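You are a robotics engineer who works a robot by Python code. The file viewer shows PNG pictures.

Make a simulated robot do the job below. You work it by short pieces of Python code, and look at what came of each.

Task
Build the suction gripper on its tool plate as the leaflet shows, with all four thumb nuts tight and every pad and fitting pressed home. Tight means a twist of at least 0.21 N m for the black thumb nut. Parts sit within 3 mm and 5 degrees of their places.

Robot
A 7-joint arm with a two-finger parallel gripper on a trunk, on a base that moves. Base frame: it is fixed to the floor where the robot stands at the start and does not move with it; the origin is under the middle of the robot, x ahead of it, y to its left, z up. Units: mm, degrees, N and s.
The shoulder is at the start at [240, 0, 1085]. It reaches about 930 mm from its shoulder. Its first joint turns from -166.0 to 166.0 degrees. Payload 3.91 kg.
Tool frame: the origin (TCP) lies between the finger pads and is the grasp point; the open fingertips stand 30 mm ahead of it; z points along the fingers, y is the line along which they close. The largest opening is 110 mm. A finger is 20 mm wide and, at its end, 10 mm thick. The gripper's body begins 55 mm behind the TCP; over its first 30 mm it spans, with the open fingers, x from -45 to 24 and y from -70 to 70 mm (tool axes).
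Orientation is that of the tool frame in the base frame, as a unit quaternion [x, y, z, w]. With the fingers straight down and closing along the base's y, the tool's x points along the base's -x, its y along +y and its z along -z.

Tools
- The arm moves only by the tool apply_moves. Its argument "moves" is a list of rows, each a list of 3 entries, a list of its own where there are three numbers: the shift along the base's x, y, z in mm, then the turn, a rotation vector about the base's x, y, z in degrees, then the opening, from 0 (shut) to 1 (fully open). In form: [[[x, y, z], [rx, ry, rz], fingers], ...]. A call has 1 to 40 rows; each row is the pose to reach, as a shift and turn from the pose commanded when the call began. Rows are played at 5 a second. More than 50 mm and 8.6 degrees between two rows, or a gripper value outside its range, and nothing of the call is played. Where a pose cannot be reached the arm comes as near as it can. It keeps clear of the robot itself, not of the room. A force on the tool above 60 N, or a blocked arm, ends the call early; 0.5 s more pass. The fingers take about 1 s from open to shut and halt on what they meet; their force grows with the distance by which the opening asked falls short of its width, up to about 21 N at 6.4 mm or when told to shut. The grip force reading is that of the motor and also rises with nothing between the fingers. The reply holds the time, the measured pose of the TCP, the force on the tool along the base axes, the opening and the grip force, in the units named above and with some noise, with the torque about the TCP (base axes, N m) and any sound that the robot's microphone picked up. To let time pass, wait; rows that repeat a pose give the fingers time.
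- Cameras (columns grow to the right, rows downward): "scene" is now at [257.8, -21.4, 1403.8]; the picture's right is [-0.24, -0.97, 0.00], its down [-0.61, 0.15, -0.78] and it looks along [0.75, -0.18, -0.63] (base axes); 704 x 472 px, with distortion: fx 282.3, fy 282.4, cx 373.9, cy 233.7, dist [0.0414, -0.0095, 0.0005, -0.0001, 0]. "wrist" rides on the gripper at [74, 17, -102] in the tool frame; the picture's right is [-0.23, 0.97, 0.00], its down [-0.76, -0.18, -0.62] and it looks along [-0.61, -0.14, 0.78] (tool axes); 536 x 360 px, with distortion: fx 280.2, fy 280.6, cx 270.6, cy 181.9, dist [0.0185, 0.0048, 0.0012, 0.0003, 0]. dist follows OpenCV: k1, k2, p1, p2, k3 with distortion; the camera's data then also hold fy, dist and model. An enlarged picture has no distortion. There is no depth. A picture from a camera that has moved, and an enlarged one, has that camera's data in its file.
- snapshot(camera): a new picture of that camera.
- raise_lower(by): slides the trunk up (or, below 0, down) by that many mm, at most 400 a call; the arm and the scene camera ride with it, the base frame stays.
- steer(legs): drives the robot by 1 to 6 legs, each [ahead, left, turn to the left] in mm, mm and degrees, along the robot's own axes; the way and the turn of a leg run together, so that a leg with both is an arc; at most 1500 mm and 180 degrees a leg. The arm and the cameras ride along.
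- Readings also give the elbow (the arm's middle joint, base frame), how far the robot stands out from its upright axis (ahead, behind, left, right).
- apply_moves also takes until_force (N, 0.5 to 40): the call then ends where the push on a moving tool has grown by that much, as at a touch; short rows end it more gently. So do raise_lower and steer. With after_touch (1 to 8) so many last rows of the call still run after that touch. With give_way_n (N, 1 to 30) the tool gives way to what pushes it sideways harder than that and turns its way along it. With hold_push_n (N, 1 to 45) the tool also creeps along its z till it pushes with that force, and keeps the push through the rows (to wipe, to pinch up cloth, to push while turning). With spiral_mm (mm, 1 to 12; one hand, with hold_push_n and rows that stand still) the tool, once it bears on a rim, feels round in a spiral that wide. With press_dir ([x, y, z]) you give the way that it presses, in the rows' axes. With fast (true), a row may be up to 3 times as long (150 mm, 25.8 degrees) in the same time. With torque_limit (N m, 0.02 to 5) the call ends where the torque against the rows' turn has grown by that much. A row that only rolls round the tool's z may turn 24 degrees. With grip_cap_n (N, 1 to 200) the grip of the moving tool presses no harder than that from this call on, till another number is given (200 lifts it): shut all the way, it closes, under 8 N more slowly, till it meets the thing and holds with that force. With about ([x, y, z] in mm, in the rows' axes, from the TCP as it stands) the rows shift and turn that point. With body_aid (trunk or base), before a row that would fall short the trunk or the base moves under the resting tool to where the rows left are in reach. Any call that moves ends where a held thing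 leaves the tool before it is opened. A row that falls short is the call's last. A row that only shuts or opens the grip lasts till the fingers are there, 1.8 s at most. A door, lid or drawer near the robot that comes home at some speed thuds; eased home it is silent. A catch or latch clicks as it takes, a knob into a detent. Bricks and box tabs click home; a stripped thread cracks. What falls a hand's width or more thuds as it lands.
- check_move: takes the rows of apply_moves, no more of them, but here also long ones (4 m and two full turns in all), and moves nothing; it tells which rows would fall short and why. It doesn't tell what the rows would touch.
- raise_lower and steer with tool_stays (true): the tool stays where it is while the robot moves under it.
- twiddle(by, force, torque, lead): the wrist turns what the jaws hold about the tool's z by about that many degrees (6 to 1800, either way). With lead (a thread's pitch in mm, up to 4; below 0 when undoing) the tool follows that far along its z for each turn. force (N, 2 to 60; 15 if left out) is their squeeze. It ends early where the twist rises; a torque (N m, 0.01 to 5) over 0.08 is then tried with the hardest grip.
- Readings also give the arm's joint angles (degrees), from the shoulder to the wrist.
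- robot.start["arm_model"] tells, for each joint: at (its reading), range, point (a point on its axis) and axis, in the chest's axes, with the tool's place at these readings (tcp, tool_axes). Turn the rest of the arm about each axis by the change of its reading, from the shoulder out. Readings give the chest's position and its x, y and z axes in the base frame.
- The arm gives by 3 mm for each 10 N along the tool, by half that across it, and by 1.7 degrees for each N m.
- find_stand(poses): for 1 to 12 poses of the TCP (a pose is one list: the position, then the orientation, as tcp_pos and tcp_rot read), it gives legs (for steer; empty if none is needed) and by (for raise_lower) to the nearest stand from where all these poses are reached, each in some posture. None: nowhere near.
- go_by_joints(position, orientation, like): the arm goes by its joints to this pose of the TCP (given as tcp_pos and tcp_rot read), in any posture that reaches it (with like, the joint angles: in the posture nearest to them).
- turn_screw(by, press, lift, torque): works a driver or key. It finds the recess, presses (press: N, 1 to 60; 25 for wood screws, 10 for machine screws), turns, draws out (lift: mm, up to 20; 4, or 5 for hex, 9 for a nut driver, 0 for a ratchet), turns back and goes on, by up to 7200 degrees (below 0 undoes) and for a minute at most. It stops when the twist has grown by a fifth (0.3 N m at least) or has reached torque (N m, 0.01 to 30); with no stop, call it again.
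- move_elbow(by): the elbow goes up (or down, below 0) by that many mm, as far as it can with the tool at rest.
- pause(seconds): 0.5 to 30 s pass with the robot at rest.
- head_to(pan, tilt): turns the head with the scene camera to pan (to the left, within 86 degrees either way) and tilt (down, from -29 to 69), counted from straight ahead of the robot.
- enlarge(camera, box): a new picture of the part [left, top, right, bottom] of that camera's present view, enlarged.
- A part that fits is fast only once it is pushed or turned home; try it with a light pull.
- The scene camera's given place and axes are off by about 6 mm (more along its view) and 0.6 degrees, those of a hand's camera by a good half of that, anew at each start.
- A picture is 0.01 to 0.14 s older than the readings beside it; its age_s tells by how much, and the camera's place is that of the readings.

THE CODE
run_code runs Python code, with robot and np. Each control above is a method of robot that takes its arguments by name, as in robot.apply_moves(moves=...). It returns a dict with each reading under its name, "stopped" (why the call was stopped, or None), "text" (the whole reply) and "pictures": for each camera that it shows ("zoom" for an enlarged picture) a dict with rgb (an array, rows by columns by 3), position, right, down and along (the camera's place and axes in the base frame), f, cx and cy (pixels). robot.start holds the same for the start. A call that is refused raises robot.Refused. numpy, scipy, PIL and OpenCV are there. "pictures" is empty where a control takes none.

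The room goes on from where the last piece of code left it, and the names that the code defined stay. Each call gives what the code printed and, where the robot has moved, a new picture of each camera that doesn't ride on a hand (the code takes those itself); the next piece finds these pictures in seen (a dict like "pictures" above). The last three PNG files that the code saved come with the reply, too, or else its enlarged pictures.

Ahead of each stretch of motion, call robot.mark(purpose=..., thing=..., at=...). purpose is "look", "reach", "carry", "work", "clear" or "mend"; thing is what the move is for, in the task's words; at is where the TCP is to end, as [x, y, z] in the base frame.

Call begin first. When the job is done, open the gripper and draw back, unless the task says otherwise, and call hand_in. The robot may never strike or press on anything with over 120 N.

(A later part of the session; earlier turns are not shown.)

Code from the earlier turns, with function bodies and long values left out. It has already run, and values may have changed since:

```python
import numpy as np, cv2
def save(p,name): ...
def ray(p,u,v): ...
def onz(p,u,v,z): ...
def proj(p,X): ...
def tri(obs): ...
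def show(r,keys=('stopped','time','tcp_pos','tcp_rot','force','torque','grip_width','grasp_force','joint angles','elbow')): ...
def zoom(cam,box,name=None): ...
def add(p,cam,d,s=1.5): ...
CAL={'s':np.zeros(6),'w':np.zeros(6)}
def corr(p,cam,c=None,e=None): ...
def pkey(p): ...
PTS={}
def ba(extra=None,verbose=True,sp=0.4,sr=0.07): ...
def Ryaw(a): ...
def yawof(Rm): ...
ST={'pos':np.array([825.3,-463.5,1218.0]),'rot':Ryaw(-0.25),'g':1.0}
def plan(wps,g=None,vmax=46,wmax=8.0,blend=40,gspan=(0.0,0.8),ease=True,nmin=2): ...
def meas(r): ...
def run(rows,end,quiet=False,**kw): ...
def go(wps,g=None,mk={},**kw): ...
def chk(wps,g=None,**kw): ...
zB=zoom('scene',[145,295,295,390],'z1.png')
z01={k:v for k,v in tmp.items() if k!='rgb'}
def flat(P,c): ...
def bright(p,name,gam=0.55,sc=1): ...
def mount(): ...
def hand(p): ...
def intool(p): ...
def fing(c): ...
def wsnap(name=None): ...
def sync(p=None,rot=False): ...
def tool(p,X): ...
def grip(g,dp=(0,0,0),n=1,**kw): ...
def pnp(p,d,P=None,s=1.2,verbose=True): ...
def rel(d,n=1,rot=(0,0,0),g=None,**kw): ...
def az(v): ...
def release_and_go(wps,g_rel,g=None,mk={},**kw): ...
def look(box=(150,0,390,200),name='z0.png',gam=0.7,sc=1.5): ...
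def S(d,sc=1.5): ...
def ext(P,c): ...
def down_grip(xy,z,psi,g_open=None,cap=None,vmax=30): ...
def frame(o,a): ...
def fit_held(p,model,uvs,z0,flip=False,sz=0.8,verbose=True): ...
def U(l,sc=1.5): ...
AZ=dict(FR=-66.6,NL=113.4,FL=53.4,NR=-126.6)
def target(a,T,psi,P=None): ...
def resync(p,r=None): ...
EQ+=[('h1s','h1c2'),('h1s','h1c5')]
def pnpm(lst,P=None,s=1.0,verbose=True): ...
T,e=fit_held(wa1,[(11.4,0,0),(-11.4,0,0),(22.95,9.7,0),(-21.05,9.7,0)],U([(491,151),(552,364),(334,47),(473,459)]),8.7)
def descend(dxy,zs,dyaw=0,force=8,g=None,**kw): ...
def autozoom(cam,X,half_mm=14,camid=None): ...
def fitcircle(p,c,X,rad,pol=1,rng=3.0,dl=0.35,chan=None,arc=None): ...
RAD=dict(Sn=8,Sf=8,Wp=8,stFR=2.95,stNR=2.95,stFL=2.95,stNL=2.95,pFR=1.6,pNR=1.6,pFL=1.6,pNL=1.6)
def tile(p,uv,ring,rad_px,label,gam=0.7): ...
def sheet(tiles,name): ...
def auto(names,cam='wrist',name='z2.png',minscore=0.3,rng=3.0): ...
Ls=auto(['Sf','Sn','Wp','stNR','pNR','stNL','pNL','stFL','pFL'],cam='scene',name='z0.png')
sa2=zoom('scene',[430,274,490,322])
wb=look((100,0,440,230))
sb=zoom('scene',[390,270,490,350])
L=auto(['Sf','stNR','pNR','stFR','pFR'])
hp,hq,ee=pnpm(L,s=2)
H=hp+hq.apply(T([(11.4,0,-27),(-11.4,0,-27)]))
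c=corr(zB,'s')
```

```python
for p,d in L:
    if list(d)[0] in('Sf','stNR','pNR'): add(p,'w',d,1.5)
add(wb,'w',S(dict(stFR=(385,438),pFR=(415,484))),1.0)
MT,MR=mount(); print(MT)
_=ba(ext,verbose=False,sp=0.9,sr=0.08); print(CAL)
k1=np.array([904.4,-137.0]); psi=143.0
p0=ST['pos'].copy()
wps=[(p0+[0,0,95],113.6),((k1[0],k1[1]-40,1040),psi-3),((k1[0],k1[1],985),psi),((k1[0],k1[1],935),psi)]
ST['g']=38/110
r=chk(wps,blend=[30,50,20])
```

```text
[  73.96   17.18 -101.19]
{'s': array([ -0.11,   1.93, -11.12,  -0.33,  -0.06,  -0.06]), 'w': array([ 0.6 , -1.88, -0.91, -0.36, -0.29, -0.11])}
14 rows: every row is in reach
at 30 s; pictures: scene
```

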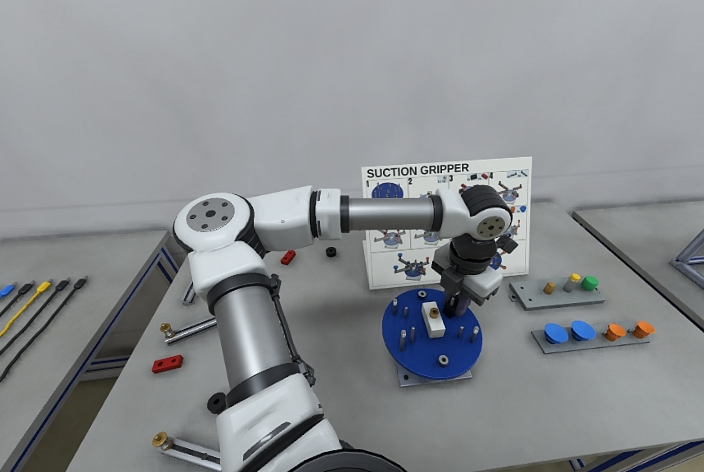

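```python
MT=np.array([74.0,17.1,-101.6]); _=ba(ext,verbose=False,sp=0.9,sr=0.08); print(CAL)
robot.mark(purpose='clear',thing='black spacer',at=(p0+[0,0,70]).tolist())
r=grip(38/110)
robot.mark(purpose='reach',thing='second black spacer',at=[k1[0],k1[1],886])
r=go(wps,blend=[30,50,20])
wk=look((190,30,350,170))
sk=zoom('scene',[235,335,305,395]); bright(sk,'z1.png',.7)
```

```text
{'s': array([ -0.12,   2.22, -10.89,  -0.33,  -0.06,  -0.06]), 'w': array([ 0.69, -2.1 , -0.57, -0.35, -0.29, -0.11])}
stopped: None | time: 31.0 | tcp_pos: [889.9, -513.0, 965.9] | tcp_rot: [0.838, -0.546, 0.0, -0.001] | force: [0.0, 0.5, -0.7] | torque: [0.0, -0.01, 0.02] | grip_width: 37.5 | grasp_force: 0.1 | joint angles: [-23.2, 103.2, 83.4, 122.9, 75.6, 88.3, -34.3] | elbow: [920.8, -156.0, 1175.5]
   >> ['mean force: [0.31, 0.17, 0.2]', "joints allow a turn about the tool's z of: [210.0, -140.0]"]
   cmd [ 891.24 -513.87  962.  ] yaw 113.58 err [-1.34  0.87  3.9 ] [ 0.1  -0.06  0.25]
stopped: None | time: 34.3 | tcp_pos: [904.0, -134.9, 935.5] | tcp_rot: [0.948, -0.318, 0.0, 0.001] | force: [-0.1, 0.5, -0.2] | torque: [-0.01, -0.04, -0.03] | grip_width: 37.5 | grasp_force: 0.0 | joint angles: [-89.1, 96.2, 83.2, 134.2, 80.7, 90.6, -8.7] | elbow: [626.1, 100.4, 1131.8]
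   >> ["joints allow a turn about the tool's z of: [180.0, -160.0]"]
   cmd [ 904.4 -137.   935. ] yaw 143.00 err [-0.4  2.1  0.5] [-0.11  0.04 -0.09]
cam-hand [ 904.08 -135.79  934.02] yaw 142.94
at 34 s; pictures: scene, z0.png, z1.png
```

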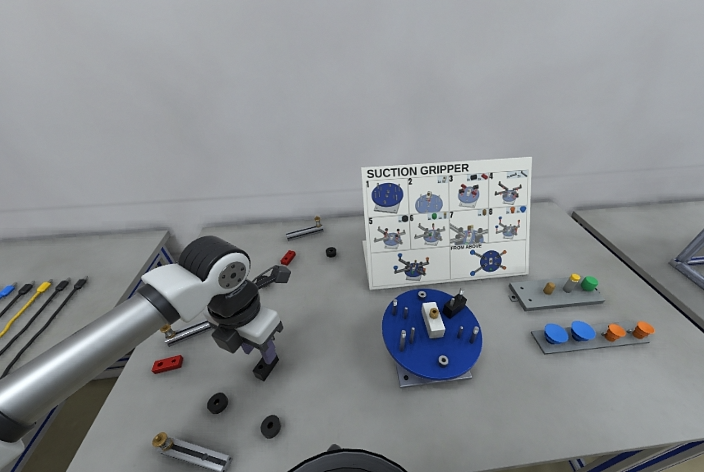

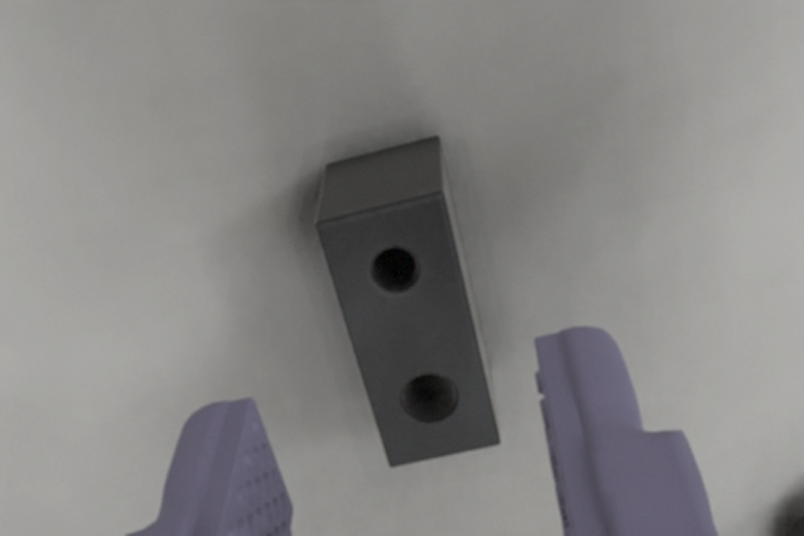

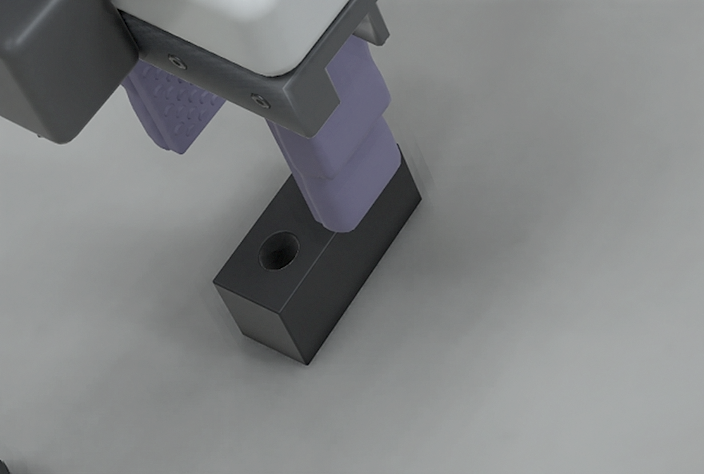

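```python
zl9=zoom('scene',[362,155,535,290],'z0.png')
zl10=zoom('scene',[400,208,460,252],'z1.png')
zl11=zoom('scene',[470,200,535,245],'z2.png')
SPK=dict(b=(11.4,0,0),s=(-11.4,0,0),bp=(22.95,9.7,0),bm=(22.95,-9.7,0),sp=(-21.05,9.7,0),sm=(-21.05,-9.7,0))
T,e=fit_held(wk,[SPK['s'],SPK['b'],SPK['sm'],SPK['sp'],SPK['bp'],SPK['bm'],(-21.05,-9.7,-27),(-21.05,9.7,-27)],U([(395,269),(430,398),(316,224),(443,193),(500,443),(391,466),(327,165),(439,136)]),934.8-876.7,flip=True)
resync(wk); hp=ST['pos'].copy(); hq=hand(wk)[1]
print(hp,hp+hq.apply(T([(0,0,0)])))
```

```text
held [ 0.17  0.88 58.05  0.03  0.04 -0.87] res [ 0.1  0.3 -0.4 -0.5  0.1  0.2 -0.  -0.2 -0.   0.1 -0.4  0.1  0.1  0.   0.2  0.1]
[ 904.04 -135.34  934.76] [[ 903.61 -136.17  876.71]]
at 34 s; pictures: z0.png, z1.png, z2.png
```

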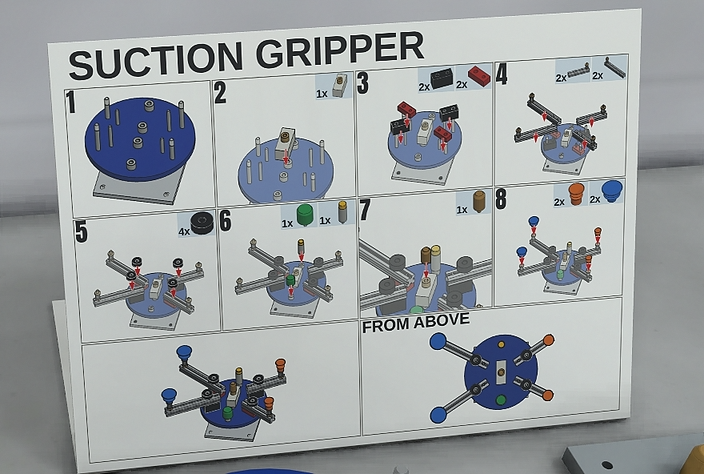

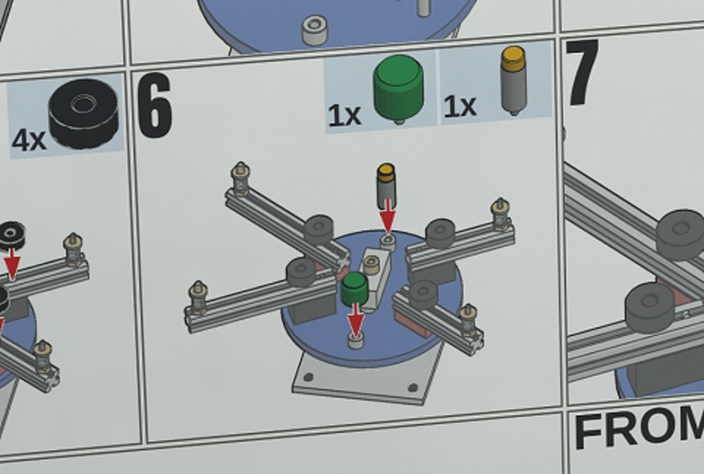

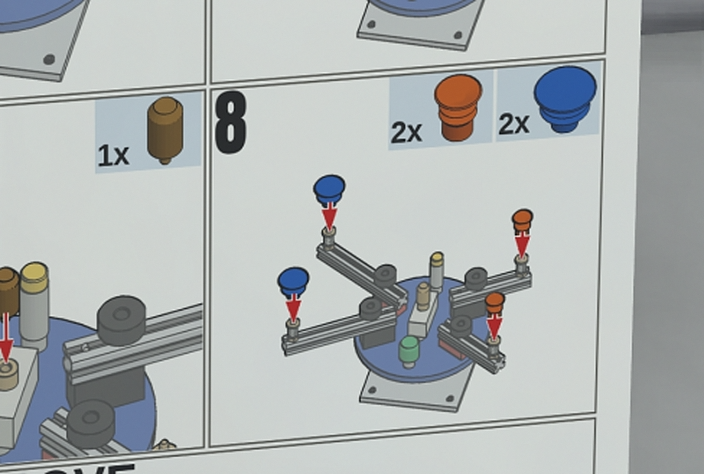

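```python
ST['pos']=np.array([904.2,-136.3,934.8])
r=down_grip((903.6,-136.2),886,143.7)
wk2=look((190,70,350,220),gam=.55)
```

```text
stopped: None | time: 36.2 | tcp_pos: [902.2, -134.8, 886.7] | tcp_rot: [0.95, -0.312, 0.0, 0.001] | force: [0.4, -0.7, -0.2] | torque: [0.01, 0.0, -0.02] | grip_width: 19.9 | grasp_force: 21.4 | joint angles: [-89.0, 93.5, 90.5, 135.2, 87.9, 87.2, -10.0] | elbow: [626.6, 100.6, 1108.3]
   >> ["joints allow a turn about the tool's z of: [180.0, -160.0]"]
   cmd [ 903.6 -136.2  886. ] yaw 143.70 err [-1.4  1.4  0.7] [-0.11  0.04 -0.06]
cam-hand [ 901.99 -134.74  887.82] yaw 143.68
at 36 s; pictures: scene, z0.png
```

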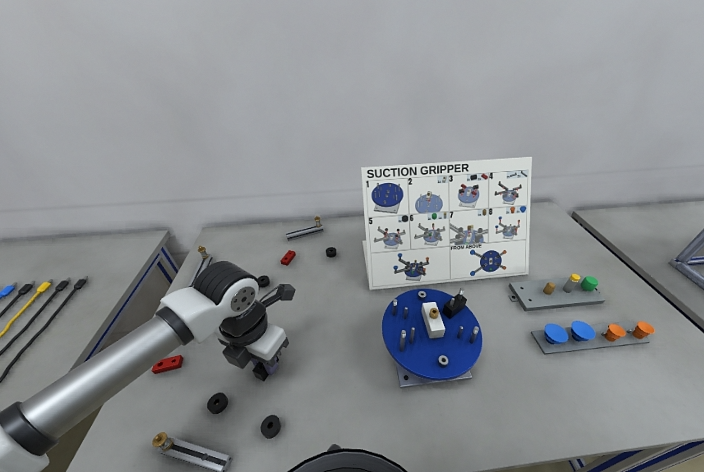

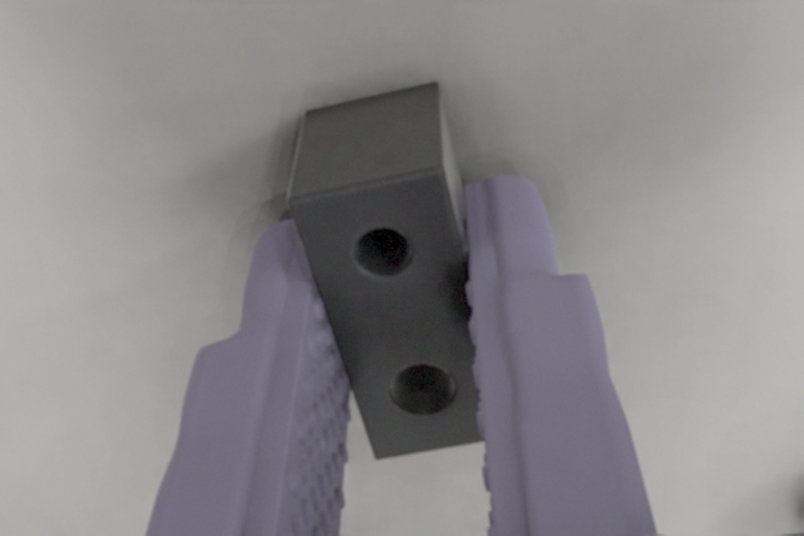

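```python
T,e=fit_held(wk2,[SPK['s'],SPK['b'],SPK['sm'],SPK['sp'],SPK['bm'],(-21.05,-9.7,-27),(-21.05,9.7,-27)],U([(384,252),(423,389),(288,199),(442,166),(376,459),(305,112),(438,83)]),887.2-876.7,flip=True)
def carry(wps,blend,tail=(8,4,2,1),g=None,**kw):
    # last waypoint is reached by a slow vertical tail
    P,psi=wps[-1]; P=np.array(P,float); tot=sum(tail)
    rows,end=plan(list(wps[:-1])+[(P+[0,0,tot],psi)],g,blend=blend,**kw)
    s=np.array(rows[-1][0])
    for t in tail:
        s=s-[0,0,t]; rows.append([s.round(3).tolist(),rows[-1][1],rows[-1][2]])
    return run(rows,(P,end[1],end[2]))
psi=AZ['NL']+e[5]; xy=target('NL',T,psi); zb=e[2]+27; print(xy,psi,zb)
p0=ST['pos'].copy(); resync(wk2); ST['pos']=(ST['pos']+p0)/2
robot.mark(purpose='carry',thing='second black spacer',at=[xy[0],xy[1],929.8+zb])
zh=985.8+zb+4
r=carry([(p0+[0,0,60],143.7),((xy[0]+10,xy[1]+70,zh+38),psi+5),((xy[0],xy[1],zh+40),psi),((xy[0],xy[1],zh),psi)],blend=[30,40,15],tail=(6,3,1.5))
wa=look((60,0,480,260))
L=auto(['Sf','Sn','stNL','pNL','stFL','pFL','stNR','pNR'],minscore=.6)
```

```text
held [ 1.4   0.03 10.59  0.06 -0.22 -0.02] res [-0.4 -0.6 -0.3 -0.2 -0.1  0.6  0.3  0.5  0.1  0.3  0.6 -0.1 -0.1 -0.7]
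[ 840.19 -395.86] 113.38025799761003 37.59176973238729
stopped: None | time: 39.2 | tcp_pos: [840.6, -396.5, 1028.6] | tcp_rot: [0.837, -0.547, 0.0, 0.0] | force: [-0.2, 0.1, -0.3] | torque: [-0.01, -0.01, 0.01] | grip_width: 19.6 | grasp_force: 20.8 | joint angles: [-46.1, 107.6, 67.5, 137.7, 61.7, 91.4, -29.1] | elbow: [846.2, -38.5, 1207.3]
   >> ["joints allow a turn about the tool's z of: [210.0, -150.0]"]
   cmd [ 840.19 -395.86 1027.39] yaw 113.38 err [ 0.41 -0.64  1.21] [-0.   -0.    0.29]
cam-hand [ 840.65 -396.07 1027.63] yaw 113.67
at 39 s; pictures: scene, z0.png, z2.png
```

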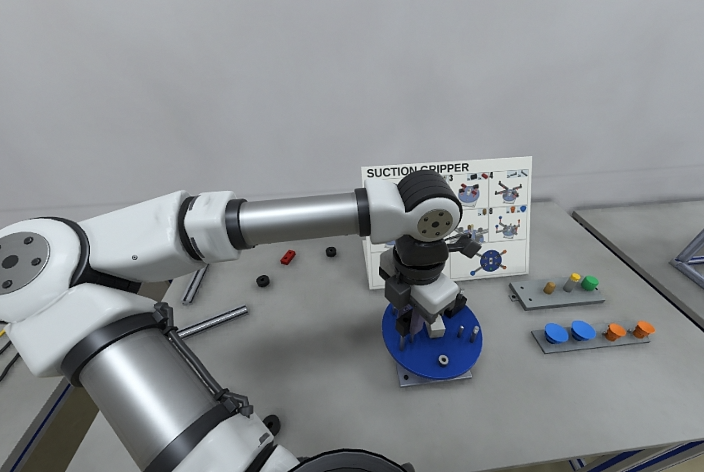

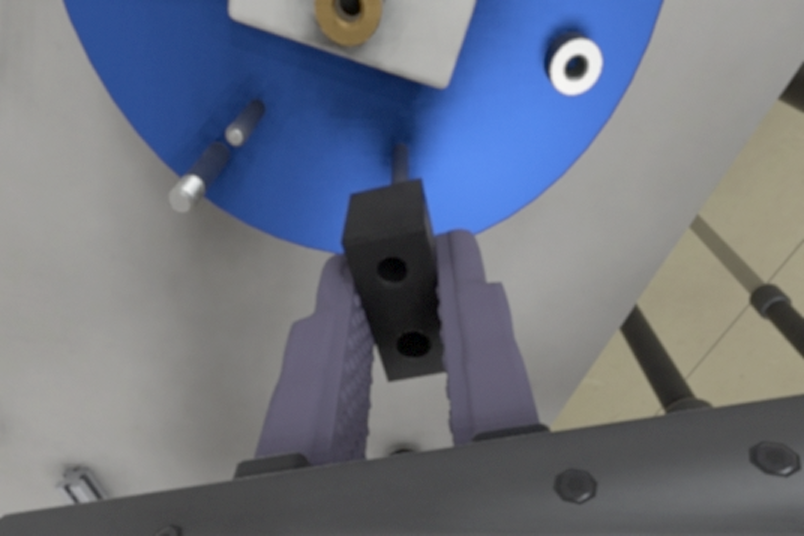

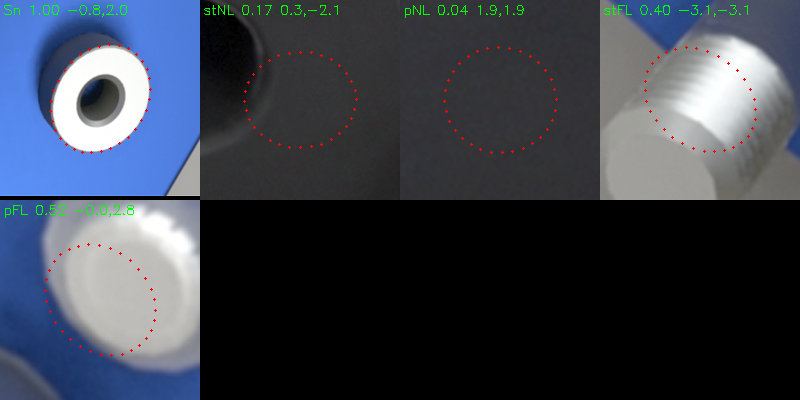

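```python
wa1=look((135,35,225,120),'z0.png',.8)
wa2=look((200,0,390,70),'z1.png',.8)
sa1=zoom('scene',[378,305,448,375]); bright(sa1,'z2.png',.55)
```

```text
cam-hand [ 840.65 -396.07 1027.63] yaw 113.67
cam-hand [ 840.65 -396.07 1027.63] yaw 113.67
at 39 s; pictures: z0.png, z1.png, z2.png
```

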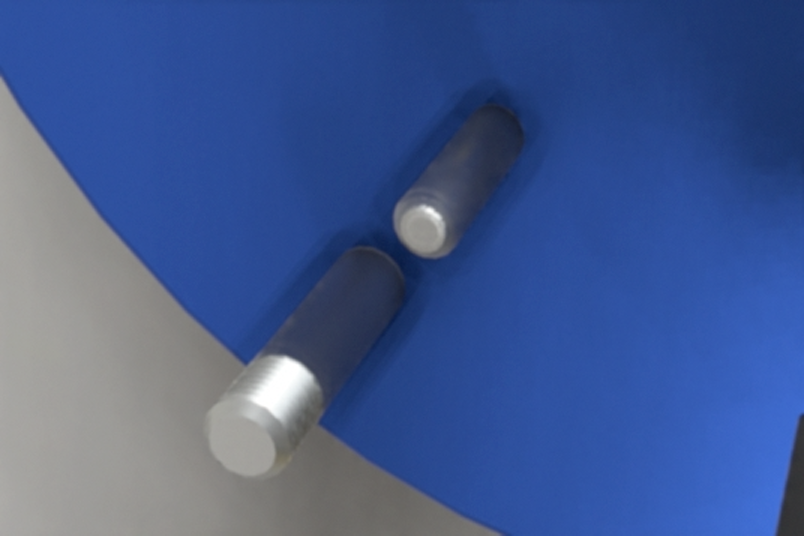

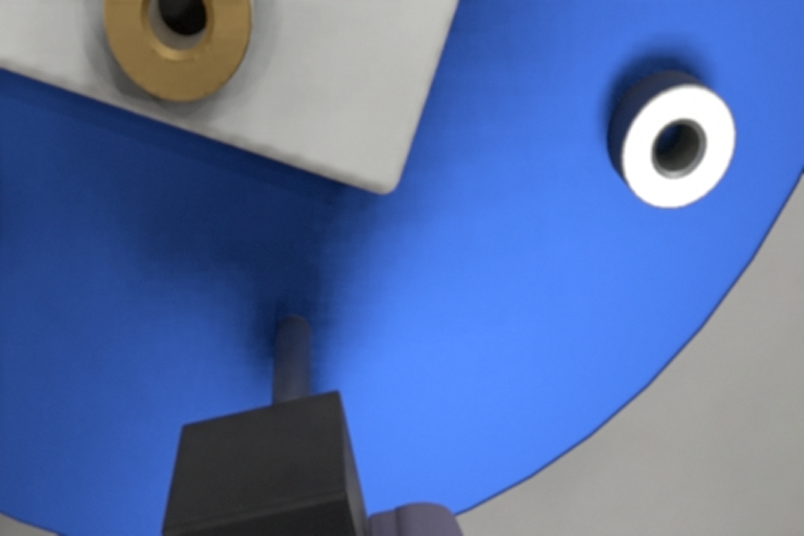

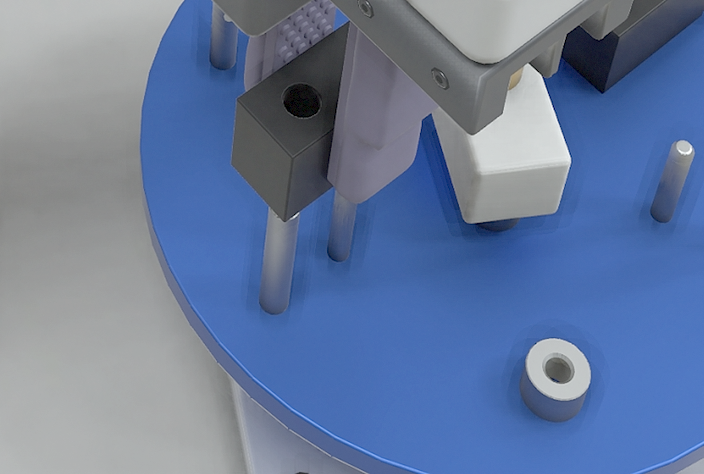

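```python
LL=[(wa1,S(dict(pFL=(420,231),stFL=(242,445)))),(wa2,S(dict(Wp=(177,15))))]+[l for l in L if 'Sn' in l[1]]
hp,hq,ee=pnpm(LL,s=1.5)
for p,d in LL: add(p,'w',d,1.5)
add(sa1,'s',dict(Sn=(558,369),pNR=(684,147),h2b=(302,100),h2c=(237,99)),1.5)
wa3=look((190,70,350,220),'z0.png',gam=.55)
add(wa3,'w',S(dict(h2b=(423,389),h2c=(376,459))),1.0)
EQ+=[('h2b','h2c')]
_=ba(ext,verbose=False,sp=0.9,sr=0.08); print(CAL)
hp,hq,ee=pnpm(LL,s=1.5)
T,e=fit_held(wk2,[SPK['s'],SPK['b'],SPK['sm'],SPK['sp'],SPK['bm'],(-21.05,-9.7,-27),(-21.05,9.7,-27)],U([(384,252),(423,389),(288,199),(442,166),(376,459),(305,112),(438,83)]),887.2-876.7,flip=True)
def offs(a,hp,hq,T,h=27):
    H=hp+hq.apply(T([(11.4,0,-h),(-11.4,0,-h)])); d1=PTS['st'+a]-H[0]; d2=PTS['p'+a]-H[1]
    dy=AZ[a]-az(H[0]-H[1]); dy=(dy+180)%360-180
    print('stud off',d1,'pin off',d2,'dyaw %.2f'%dy); return (d1+d2)[:2]/2,dy
d,dy=offs('NL',hp,hq,T)
print('tri hole',PTS['h2b'],PTS['stNL']-PTS['h2b'],hq.inv().apply(PTS['h2b']-hp),T([SPK['b']]))
```

```text
pnp e [ 0.76 -1.85 -0.32 -0.04  0.   -0.04] hand [ 841.46 -397.99 1027.25] yaw 113.63 res [-0.9 -1.1  0.2 -0.6 -0.1  1.3  0.4  0.1]
cam-hand [ 840.65 -396.07 1027.63] yaw 113.67
{'s': array([ -0.15,   2.18, -11.32,  -0.34,  -0.08,  -0.07]), 'w': array([ 0.64, -1.98, -0.67, -0.31, -0.27, -0.11])}
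pnp e [ 0.6  -1.56 -0.31 -0.03 -0.   -0.02] hand [ 841.28 -397.68 1027.27] yaw 113.65 res [-0.3 -0.5  0.1 -0.3 -0.2  0.5  0.2  0. ]
held [ 1.43  0.03 10.53  0.05 -0.2  -0.03] res [-0.4 -0.6 -0.3 -0.3 -0.1  0.6  0.3  0.5  0.1  0.3  0.6 -0.  -0.2 -0.7]
stud off [-1.06  1.98 -3.81] pin off [ -1.38   1.98 -15.33] dyaw -0.28
tri hole [ 837.17 -388.19 1016.43] [ -1.04   1.79 -30.44] [-10.32  -0.04  10.87] [[-9.97  0.04 10.49]]
at 39 s; pictures: z0.png
```

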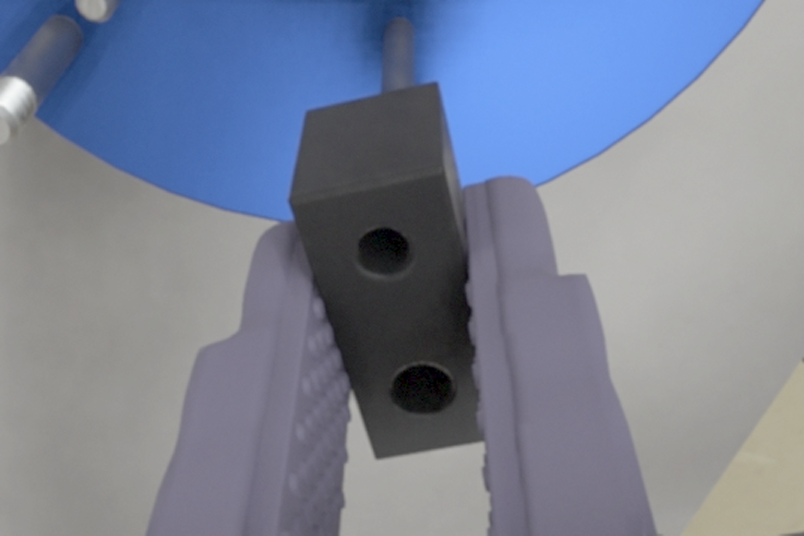

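```python
def track(LL,rng=40):
    """re-find the same features in fresh enlargements by template matching"""
    out=[]
    for p,d in LL:
        for n,(u,v) in d.items():
            q=autozoom('wrist',PTS[n])
            if q is None: continue
            X=PTS[n]
            # rectify both onto the feature's plane
            def rect(pp,cc,Xc,half,res=0.1):
                a=np.arange(-half,half+1e-6,res); gx,gy=np.meshgrid(a,a)
                P=np.stack([Xc[0]+gx,Xc[1]+gy,0*gx+Xc[2]],-1)-cc['position']
                k=P@np.array([cc['right'],cc['down'],cc['along']]).T
                mx=(k[...,0]/k[...,2]*cc['f']+cc['cx']).astype(np.float32); my=(k[...,1]/k[...,2]*cc['f']+cc['cy']).astype(np.float32)
                return cv2.remap(pp['rgb'],mx,my,cv2.INTER_LINEAR,borderMode=cv2.BORDER_REPLICATE)
            c0=corr(p,'w'); c1=corr(q,'w'); X0=onz(c0,u,v,X[2]); h=RAD.get(n,5)+1.2
            if n=='Wp': h=6
            t=rect(p,c0,X0,h); im=rect(q,c1,X,h+4)
            m=cv2.matchTemplate(im,t,cv2.TM_CCOEFF_NORMED); _,sc,_,loc=cv2.minMaxLoc(m)
            Xn=X+[loc[0]*.1-4,loc[1]*.1-4,0]; uv=proj(c1,Xn)[0]
            print(n,'%.2f'%sc,(Xn-X)[:2],end='; ')
            if sc>0.75: out.append((q,{n:tuple(uv)}))
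    print(); return out
ST['pos']=hp
r=rel([-1.15,1.9,-2.0],n=2,rot=(0,0,-0.25))
L2=track(LL); hp,hq,ee=pnpm(L2,s=1.5); d,dy=offs('NL',hp,hq,T)
```

```text
stopped: None | time: 39.7 | tcp_pos: [840.0, -394.6, 1025.2] | tcp_rot: [0.834, -0.552, -0.001, -0.001] | force: [0.8, -0.7, 0.0] | torque: [0.01, 0.01, 0.01] | grip_width: 19.6 | grasp_force: 20.9 | joint angles: [-46.5, 107.4, 67.4, 138.1, 61.8, 91.4, -28.6] | elbow: [844.5, -33.4, 1208.0]
   >> ["joints allow a turn about the tool's z of: [210.0, -150.0]"]
   cmd [ 840.13 -395.78 1025.27] yaw 113.13 err [-0.13  1.18 -0.07] [ 0.16  0.03 -0.13]
pFL 0.99 [-0.4  0.6]; stFL 0.99 [-0.2  0.5]; Sn 1.00 [-0.2  0.9]; 
pnp e [ 0.21 -0.72  0.32 -0.02 -0.02  0.07] hand [ 840.33 -395.8  1026.51] yaw 113.12 res [-1.1  0.1  1.1  0.7  0.  -0.9]
stud off [-0.22  0.05 -3.05] pin off [ -0.34   0.13 -14.57] dyaw 0.25
at 40 s; pictures: scene, 188_zoom.png, 190_zoom.png, 193_zoom.png
```

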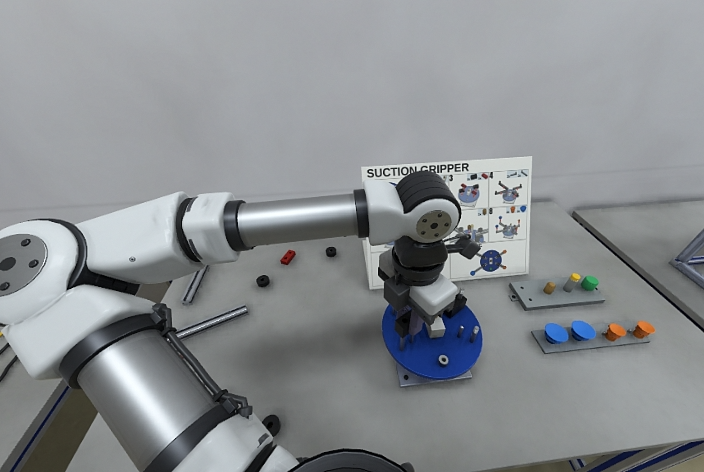

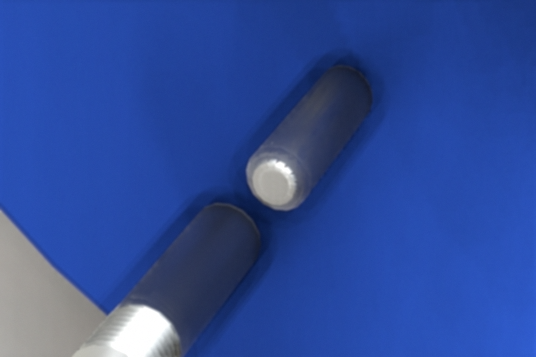

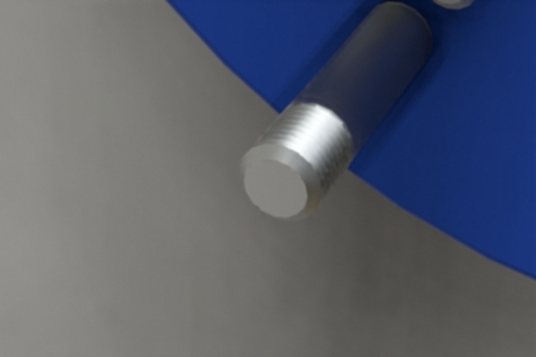

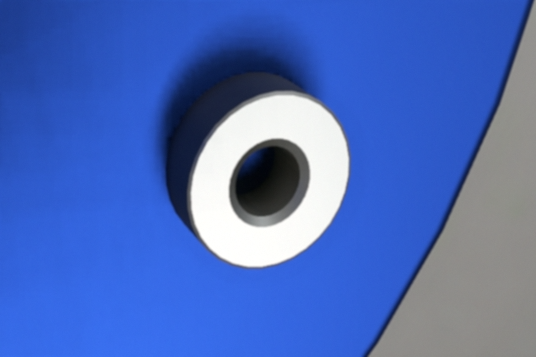

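```python
ST['pos']=hp
r=descend((-0.25,0.1),[1024,1022,1020,1016,1013,1011,1009,1005,996,986,977,972,969,967,965],dyaw=0.1,force=10)
wb=look((100,0,440,230))
sb=zoom('scene',[378,295,458,375]); bright(sb,'z1.png',.7)
```

```text
stopped: stopped in row 8: the force on the tool changed by as much as was asked; the commanded pose now lies on the row's line, as far along as the tool got | time: 41.7 | tcp_pos: [840.2, -394.0, 1013.7] | tcp_rot: [0.834, -0.551, 0.001, -0.002] | force: [-0.1, 0.4, -0.3] | torque: [-0.01, -0.02, -0.03] | grip_width: 19.6 | grasp_force: 20.4 | joint angles: [-46.5, 106.8, 69.3, 139.3, 63.7, 90.2, -29.2] | elbow: [847.9, -31.7, 1201.0]
   >> ["joints allow a turn about the tool's z of: [210.0, -150.0]", "stopped in row 8: the force on the tool changed by as much as was asked; the commanded pose now lies on the row's line, as far along as the tool got"]
   cmd [ 840.08 -395.7   965.  ] yaw 113.23 err [ 0.12  1.7  48.7 ] [ 0.13 -0.22 -0.13]
cam-hand [ 839.72 -394.5  1012.6 ] yaw 113.10
at 42 s; pictures: scene, z0.png, z1.png
```

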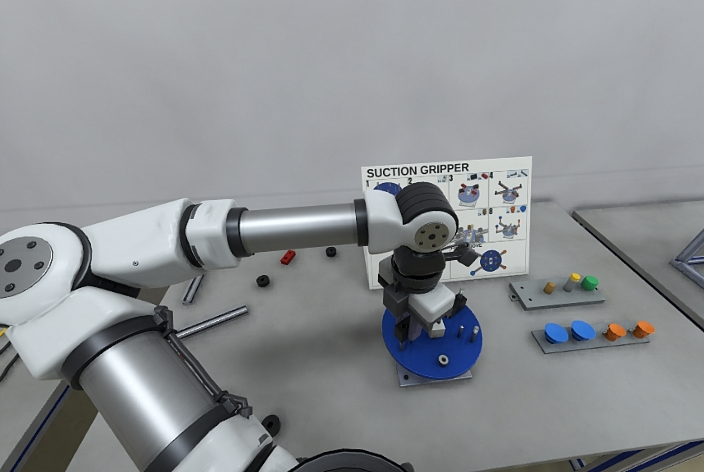

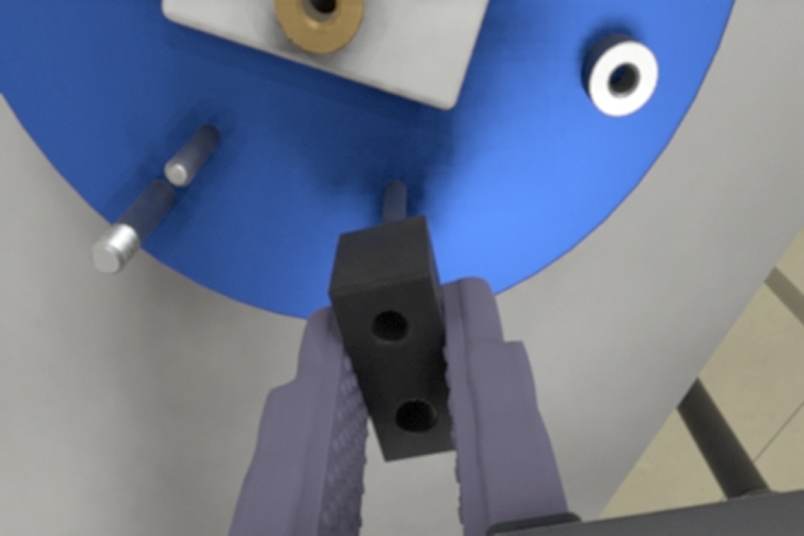

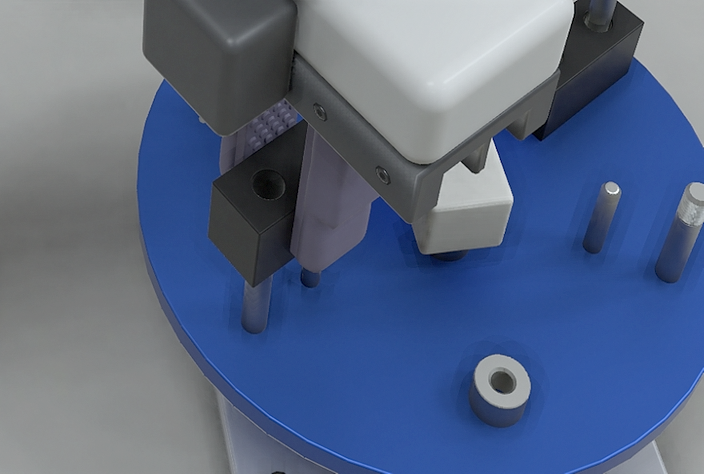

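```python
L3=track(LL); hp,hq,ee=pnpm(L3,s=1.5); d,dy=offs('NL',hp,hq,T)
print(hq.inv().apply([d[0],d[1],0]))
wa3=look((190,70,350,220),'z0.png',gam=.55)
```

```text
pFL 0.98 [0.  0.4]; stFL 0.95 [0.1 0.3]; Sn 1.00 [0.5 0.7]; 
pnp e [-0.26 -0.68  0.69 -0.02 -0.    0.04] hand [ 839.42 -395.22 1013.26] yaw 113.13 res [-1.1  0.2  0.8  0.2  0.3 -0.4]
stud off [ 0.56 -0.54 10.21] pin off [ 0.43 -0.47 -1.34] dyaw 0.24
[ 0.66 -0.26  0.  ]
cam-hand [ 839.72 -394.5  1012.6 ] yaw 113.10
at 42 s; pictures: z0.png
```

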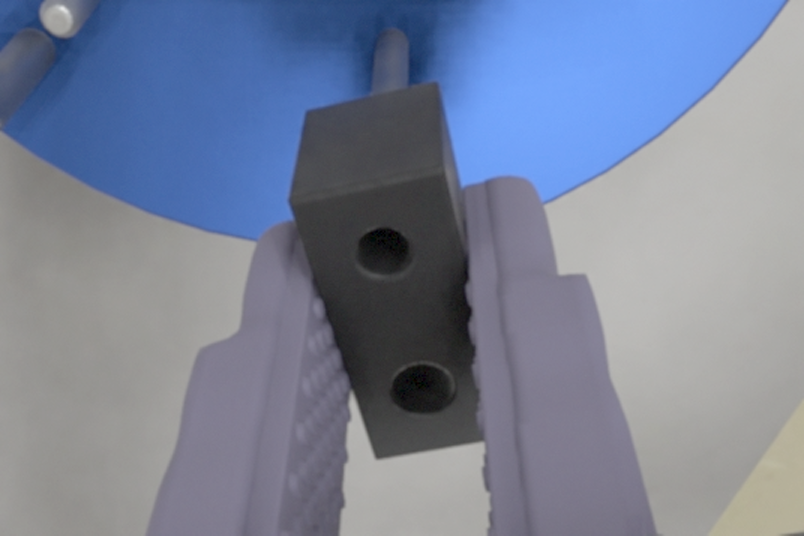

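```python
ST['pos']=hp
r=descend((0.45,-0.55),[1013,1011.5,1009.5,1006,997,987,977,972,969,967,965],dyaw=0.1,force=10)
wb=look((100,0,440,230))
sb=zoom('scene',[378,295,458,375]); bright(sb,'z1.png',.7)
```

```text
stopped: None | time: 44.7 | tcp_pos: [839.1, -394.3, 968.1] | tcp_rot: [0.834, -0.551, 0.001, -0.001] | force: [-2.9, -0.1, 4.7] | torque: [-0.04, 0.14, 0.02] | grip_width: 19.6 | grasp_force: 20.9 | joint angles: [-45.8, 104.7, 77.2, 141.9, 71.0, 86.2, -30.4] | elbow: [852.2, -34.6, 1185.1]
   >> ["joints allow a turn about the tool's z of: [210.0, -150.0]"]
   cmd [ 839.87 -395.77  965.  ] yaw 113.33 err [-0.77  1.47  3.1 ] [ 0.03 -0.16 -0.23]
cam-hand [ 838.47 -394.79  967.38] yaw 113.04
at 45 s; pictures: scene, z0.png, z1.png
```

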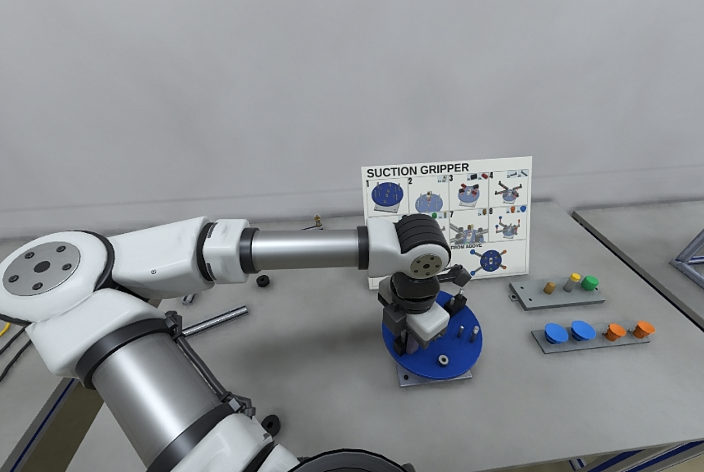

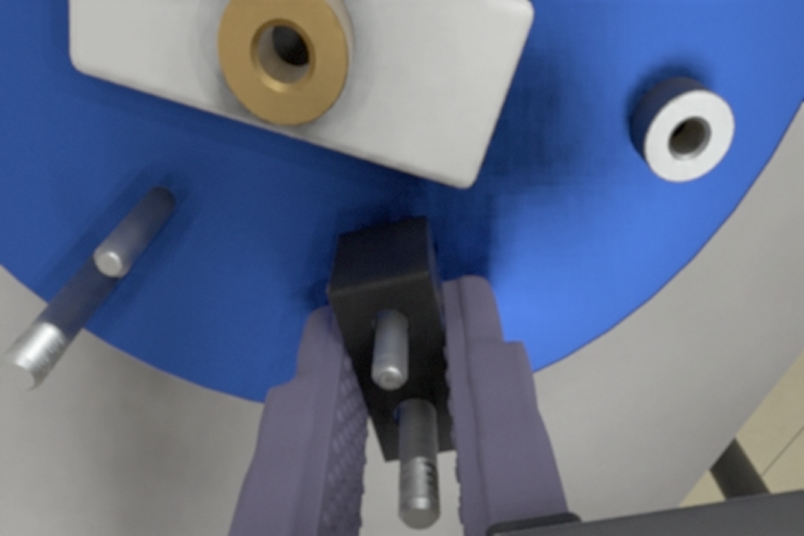

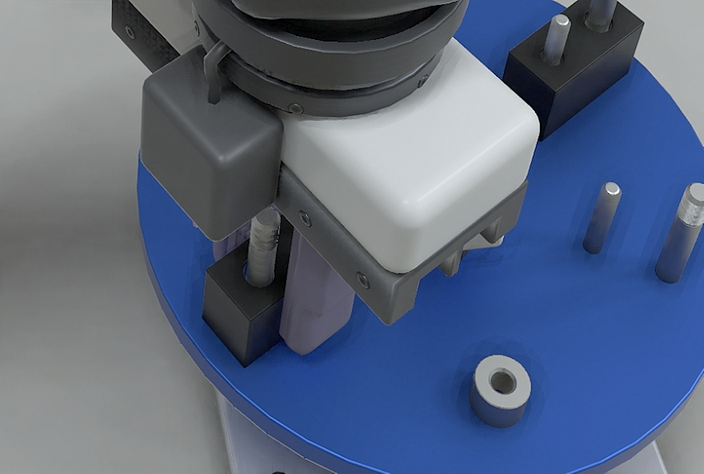

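```python
add(wb,'w',S(dict(Wp=(284,55),pFL=(107,263),stFL=(17,376),pNL=(390,378),stNL=(419,518),Sn=(689,136))),1.0)
_=ba(ext,verbose=False,sp=1.0,sr=0.08); print(CAL)
c=corr(zB,'s'); c0=corr(z01,'s')
for z_ in (859,861,863):
    print(z_,onz(c,71,330,z_),onz(c,133,316,z_),onz(c0,169,287,z_),onz(c0,194,283,z_))
# height from the vertical edge of the red spacer
b=onz(c,48,376,849.8); o,dd=ray(c,32,363); t=np.linalg.norm((b-o)[:2])/np.linalg.norm(dd[:2]); print('top z',o+dd*t,b)
r2=(onz(c,71,330,862.5)+onz(c,133,316,862.5))/2; psi=az(onz(c,71,330,862.5)-onz(c,133,316,862.5)); print(r2,psi)
p0=ST['pos'].copy()
wps=[(p0+[0,0,90],113.3),((r2[0]-10,r2[1]-50,1010),psi+2),((r2[0],r2[1],965),psi),((r2[0],r2[1],925),psi)]
robot.mark(purpose='clear',thing='second black spacer',at=(p0+[0,0,70]).tolist())
r=grip(36/110)
robot.mark(purpose='reach',thing='red spacer',at=[r2[0],r2[1],883])
r=go(wps,blend=[30,50,20])
wk=look((190,30,350,170))
```

```text
{'s': array([ -0.06,   2.3 , -11.4 ,  -0.34,  -0.09,  -0.08]), 'w': array([ 0.62, -1.93, -0.71, -0.29, -0.26, -0.14])}
859 [958.9   61.84 859.  ] [959.34  38.72 859.  ] [959.72  60.88 859.  ] [960.3   37.79 859.  ]
861 [957.57  60.61 861.  ] [958.01  37.57 861.  ] [957.14  60.59 861.  ] [957.71  37.58 861.  ]
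863 [956.24  59.38 863.  ] [956.68  36.43 863.  ] [954.55  60.3  863.  ] [955.12  37.37 863.  ]
top z [945.65  70.93 862.  ] [946.04  70.53 849.8 ]
[956.79  48.2  862.5 ] 91.09233889856458
stopped: None | time: 45.9 | tcp_pos: [839.1, -394.3, 968.1] | tcp_rot: [0.834, -0.551, 0.001, -0.002] | force: [0.7, 0.1, 0.2] | torque: [0.01, -0.01, 0.0] | grip_width: 35.3 | grasp_force: 0.1 | joint angles: [-45.8, 104.7, 77.1, 142.0, 71.0, 86.2, -30.5] | elbow: [852.2, -34.6, 1185.1]
   >> ['mean force: [-0.29, 0.1, 0.11]', "joints allow a turn about the tool's z of: [210.0, -150.0]"]
   cmd [ 839.87 -395.77  965.  ] yaw 113.33 err [-0.77  1.47  3.1 ] [ 0.13 -0.22 -0.23]
stopped: None | time: 49.3 | tcp_pos: [956.5, 48.2, 926.2] | tcp_rot: [0.714, -0.7, 0.0, 0.001] | force: [-0.8, -0.7, 0.0] | torque: [0.02, -0.02, -0.01] | grip_width: 35.3 | grasp_force: 0.1 | joint angles: [-93.6, 93.0, 85.4, 107.4, 85.7, 93.5, 74.6] | elbow: [599.3, 106.4, 1106.3]
   >> ["joints allow a turn about the tool's z of: [90.0, -250.0]"]
   cmd [956.79  48.2  925.  ] yaw 91.09 err [-0.29  0.    1.2 ] [-0.08  0.08  0.04]
cam-hand [956.34  49.22 926.57] yaw 91.09
at 49 s; pictures: scene, z0.png
```

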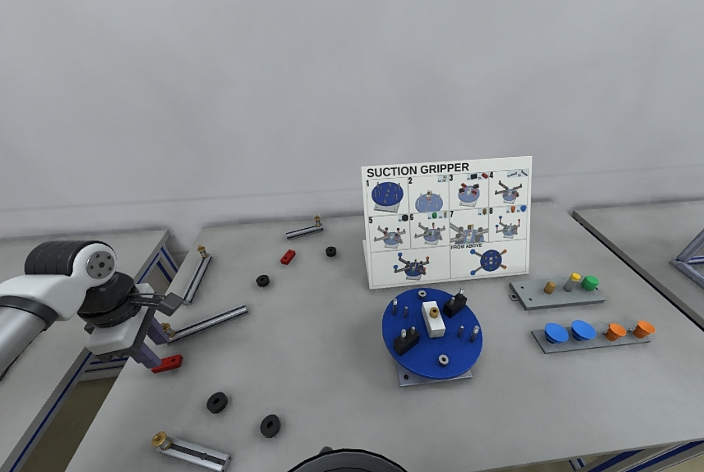

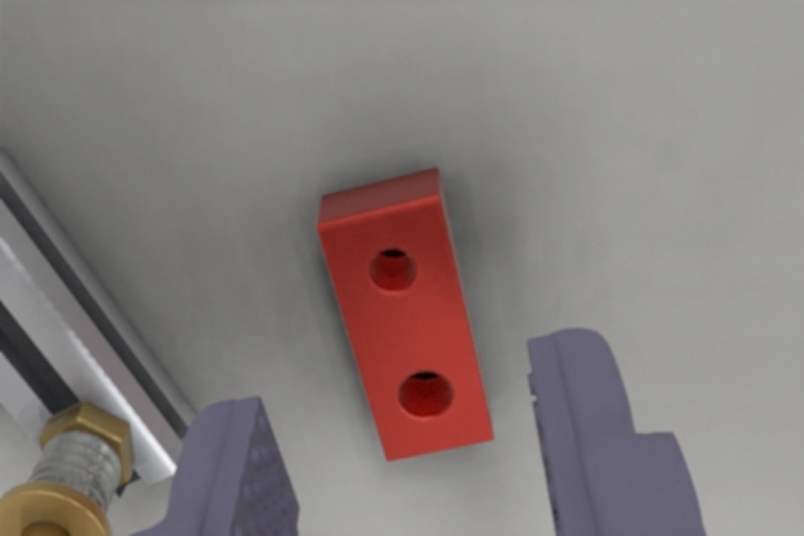

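```python
resync(wk); hp=ST['pos'].copy(); hq=hand(wk)[1]
uv=U([(394,271),(426,395),(318,228),(441,196),(494,439),(388,461),(322,196),(438,168)])
for h in (12,13,14):
    T,e=fit_held(wk,[SPK['s'],SPK['b'],SPK['sm'],SPK['sp'],SPK['bp'],SPK['bm'],(-21.05,-9.7,-h),(-21.05,9.7,-h)],uv,hp[2]-849.8-h,flip=True,sz=3)
    print(h,hp+hq.apply(T([(0,0,0),(0,0,-h)])))
```

```text
held [-1.66  0.07 62.68  0.03  0.35 -0.45] res [-0.2 -0.7  0.1 -0.5 -0.4 -1.5 -0.3  0.1  0.3  0.2 -0.2  0.1  0.2  1.3  0.6  1. ]
12 [[956.17  50.37 863.7 ]
 [956.16  50.3  851.7 ]]
held [-1.93 -0.   63.14  0.06  0.21 -0.5 ] res [-0.2 -0.3  0.  -0.3 -0.3 -1.  -0.5  0.5  0.2  0.3 -0.1  0.2  0.5  0.5  0.3  0.2]
13 [[956.24  50.65 863.24]
 [956.22  50.6  850.24]]
held [-2.21 -0.07 63.62  0.1   0.05 -0.56] res [-0.2 -0.   0.  -0.2 -0.2 -0.6 -0.7  0.9  0.1  0.4 -0.   0.3  0.9 -0.3  0.1 -0.5]
14 [[956.3   50.93 862.77]
 [956.29  50.92 848.77]]
at 49 s; pictures: none, as the robot has not moved
```

```python
r=down_grip((956.25,50.7),883,91.6,vmax=22)
wk2=look((190,60,350,210),gam=.7)
```

```text
stopped: None | time: 51.2 | tcp_pos: [954.6, 52.4, 882.0] | tcp_rot: [0.717, -0.697, 0.0, 0.001] | force: [-0.1, 0.3, -0.6] | torque: [-0.02, -0.02, 0.01] | grip_width: 19.5 | grasp_force: 20.5 | joint angles: [-94.1, 90.0, 89.8, 107.6, 89.8, 90.3, 74.5] | elbow: [601.8, 104.0, 1085.1]
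   >> ["joints allow a turn about the tool's z of: [90.0, -240.0]"]
   cmd [956.25  50.7  883.  ] yaw 91.60 err [-1.65  1.7  -1.  ] [-0.08  0.08  0.02]
cam-hand [954.93  51.36 881.58] yaw 91.78
at 51 s; pictures: scene, z0.png
```

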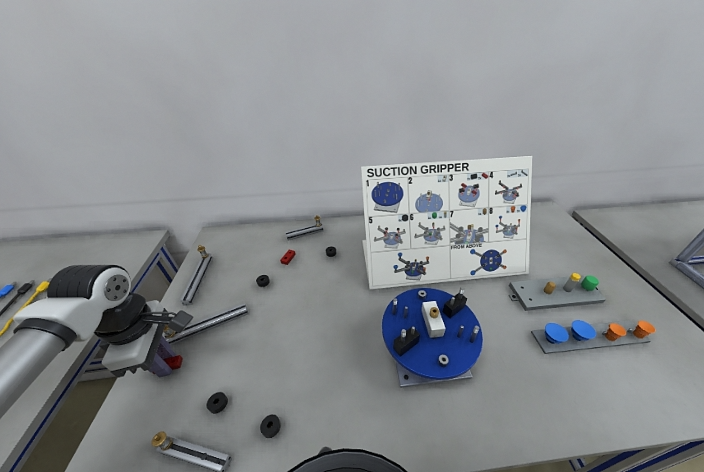

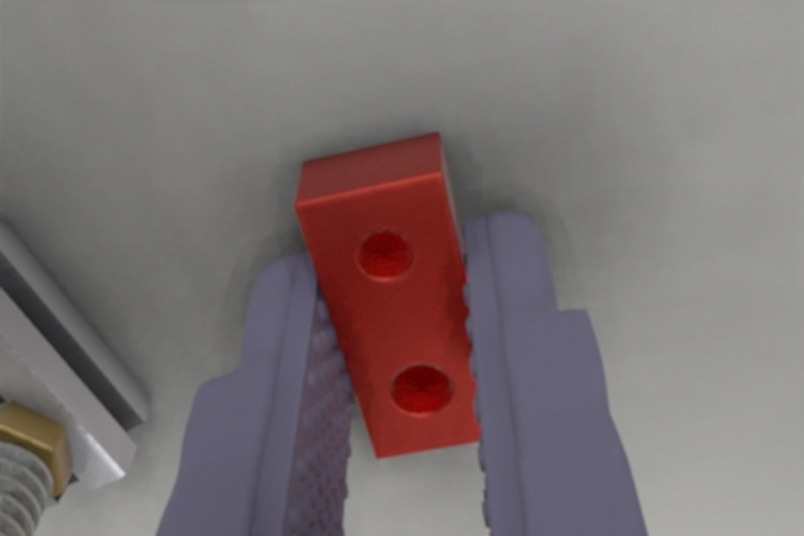

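```python
h=13.5
T,e=fit_held(wk2,[SPK['s'],SPK['b'],SPK['sm'],SPK['sp'],SPK['bm'],(-21.05,-9.7,-h),(-21.05,9.7,-h)],U([(385,256),(422,390),(295,206),(443,173),(377,459),(302,163),(440,133)]),881.8-849.8-h,flip=True)
psi=AZ['FL']+e[5]; xy=target('FL',T,psi); zb=e[2]+h; print(xy,psi,zb)
p0=ST['pos'].copy()
robot.mark(purpose='carry',thing='red spacer',at=[xy[0],xy[1],929.8+zb])
zh=972.2+zb+3.5
r=carry([(p0+[0,0,80],91.6),((xy[0]+8,xy[1]+70,zh+38),psi+5),((xy[0],xy[1],zh+40),psi),((xy[0],xy[1],zh),psi)],blend=[30,40,15],tail=(6,3,1.5))
wa=look((60,0,480,260))
sa1=zoom('scene',[372,275,442,335]); bright(sa1,'z1.png',.7)
```

```text
held [ 1.45  0.09 18.57  0.06  0.03  0.19] res [ 0.3 -0.2  0.   0.1 -0.2 -0.2 -0.7  0.7  0.1  0.4  0.9 -0.4 -0.3 -0.5]
[ 904.   -402.76] 53.58522342262062 32.06582927344019
stopped: None | time: 54.9 | tcp_pos: [904.6, -402.3, 1006.5] | tcp_rot: [-0.451, 0.892, 0.001, 0.001] | force: [0.5, 0.0, -0.2] | torque: [-0.03, -0.02, 0.0] | grip_width: 19.5 | grasp_force: 21.2 | joint angles: [-44.0, 106.7, 75.7, 129.2, 68.2, 90.2, 38.8] | elbow: [856.2, -43.6, 1197.8]
   >> ["joints allow a turn about the tool's z of: [140.0, -220.0]"]
   cmd [ 904.   -402.76 1007.77] yaw 53.59 err [ 0.6   0.46 -1.27] [ 0.15 -0.05  0.06]
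cam-hand [ 905.3  -402.83 1007.69] yaw 53.63
at 55 s; pictures: scene, z0.png, z1.png
```

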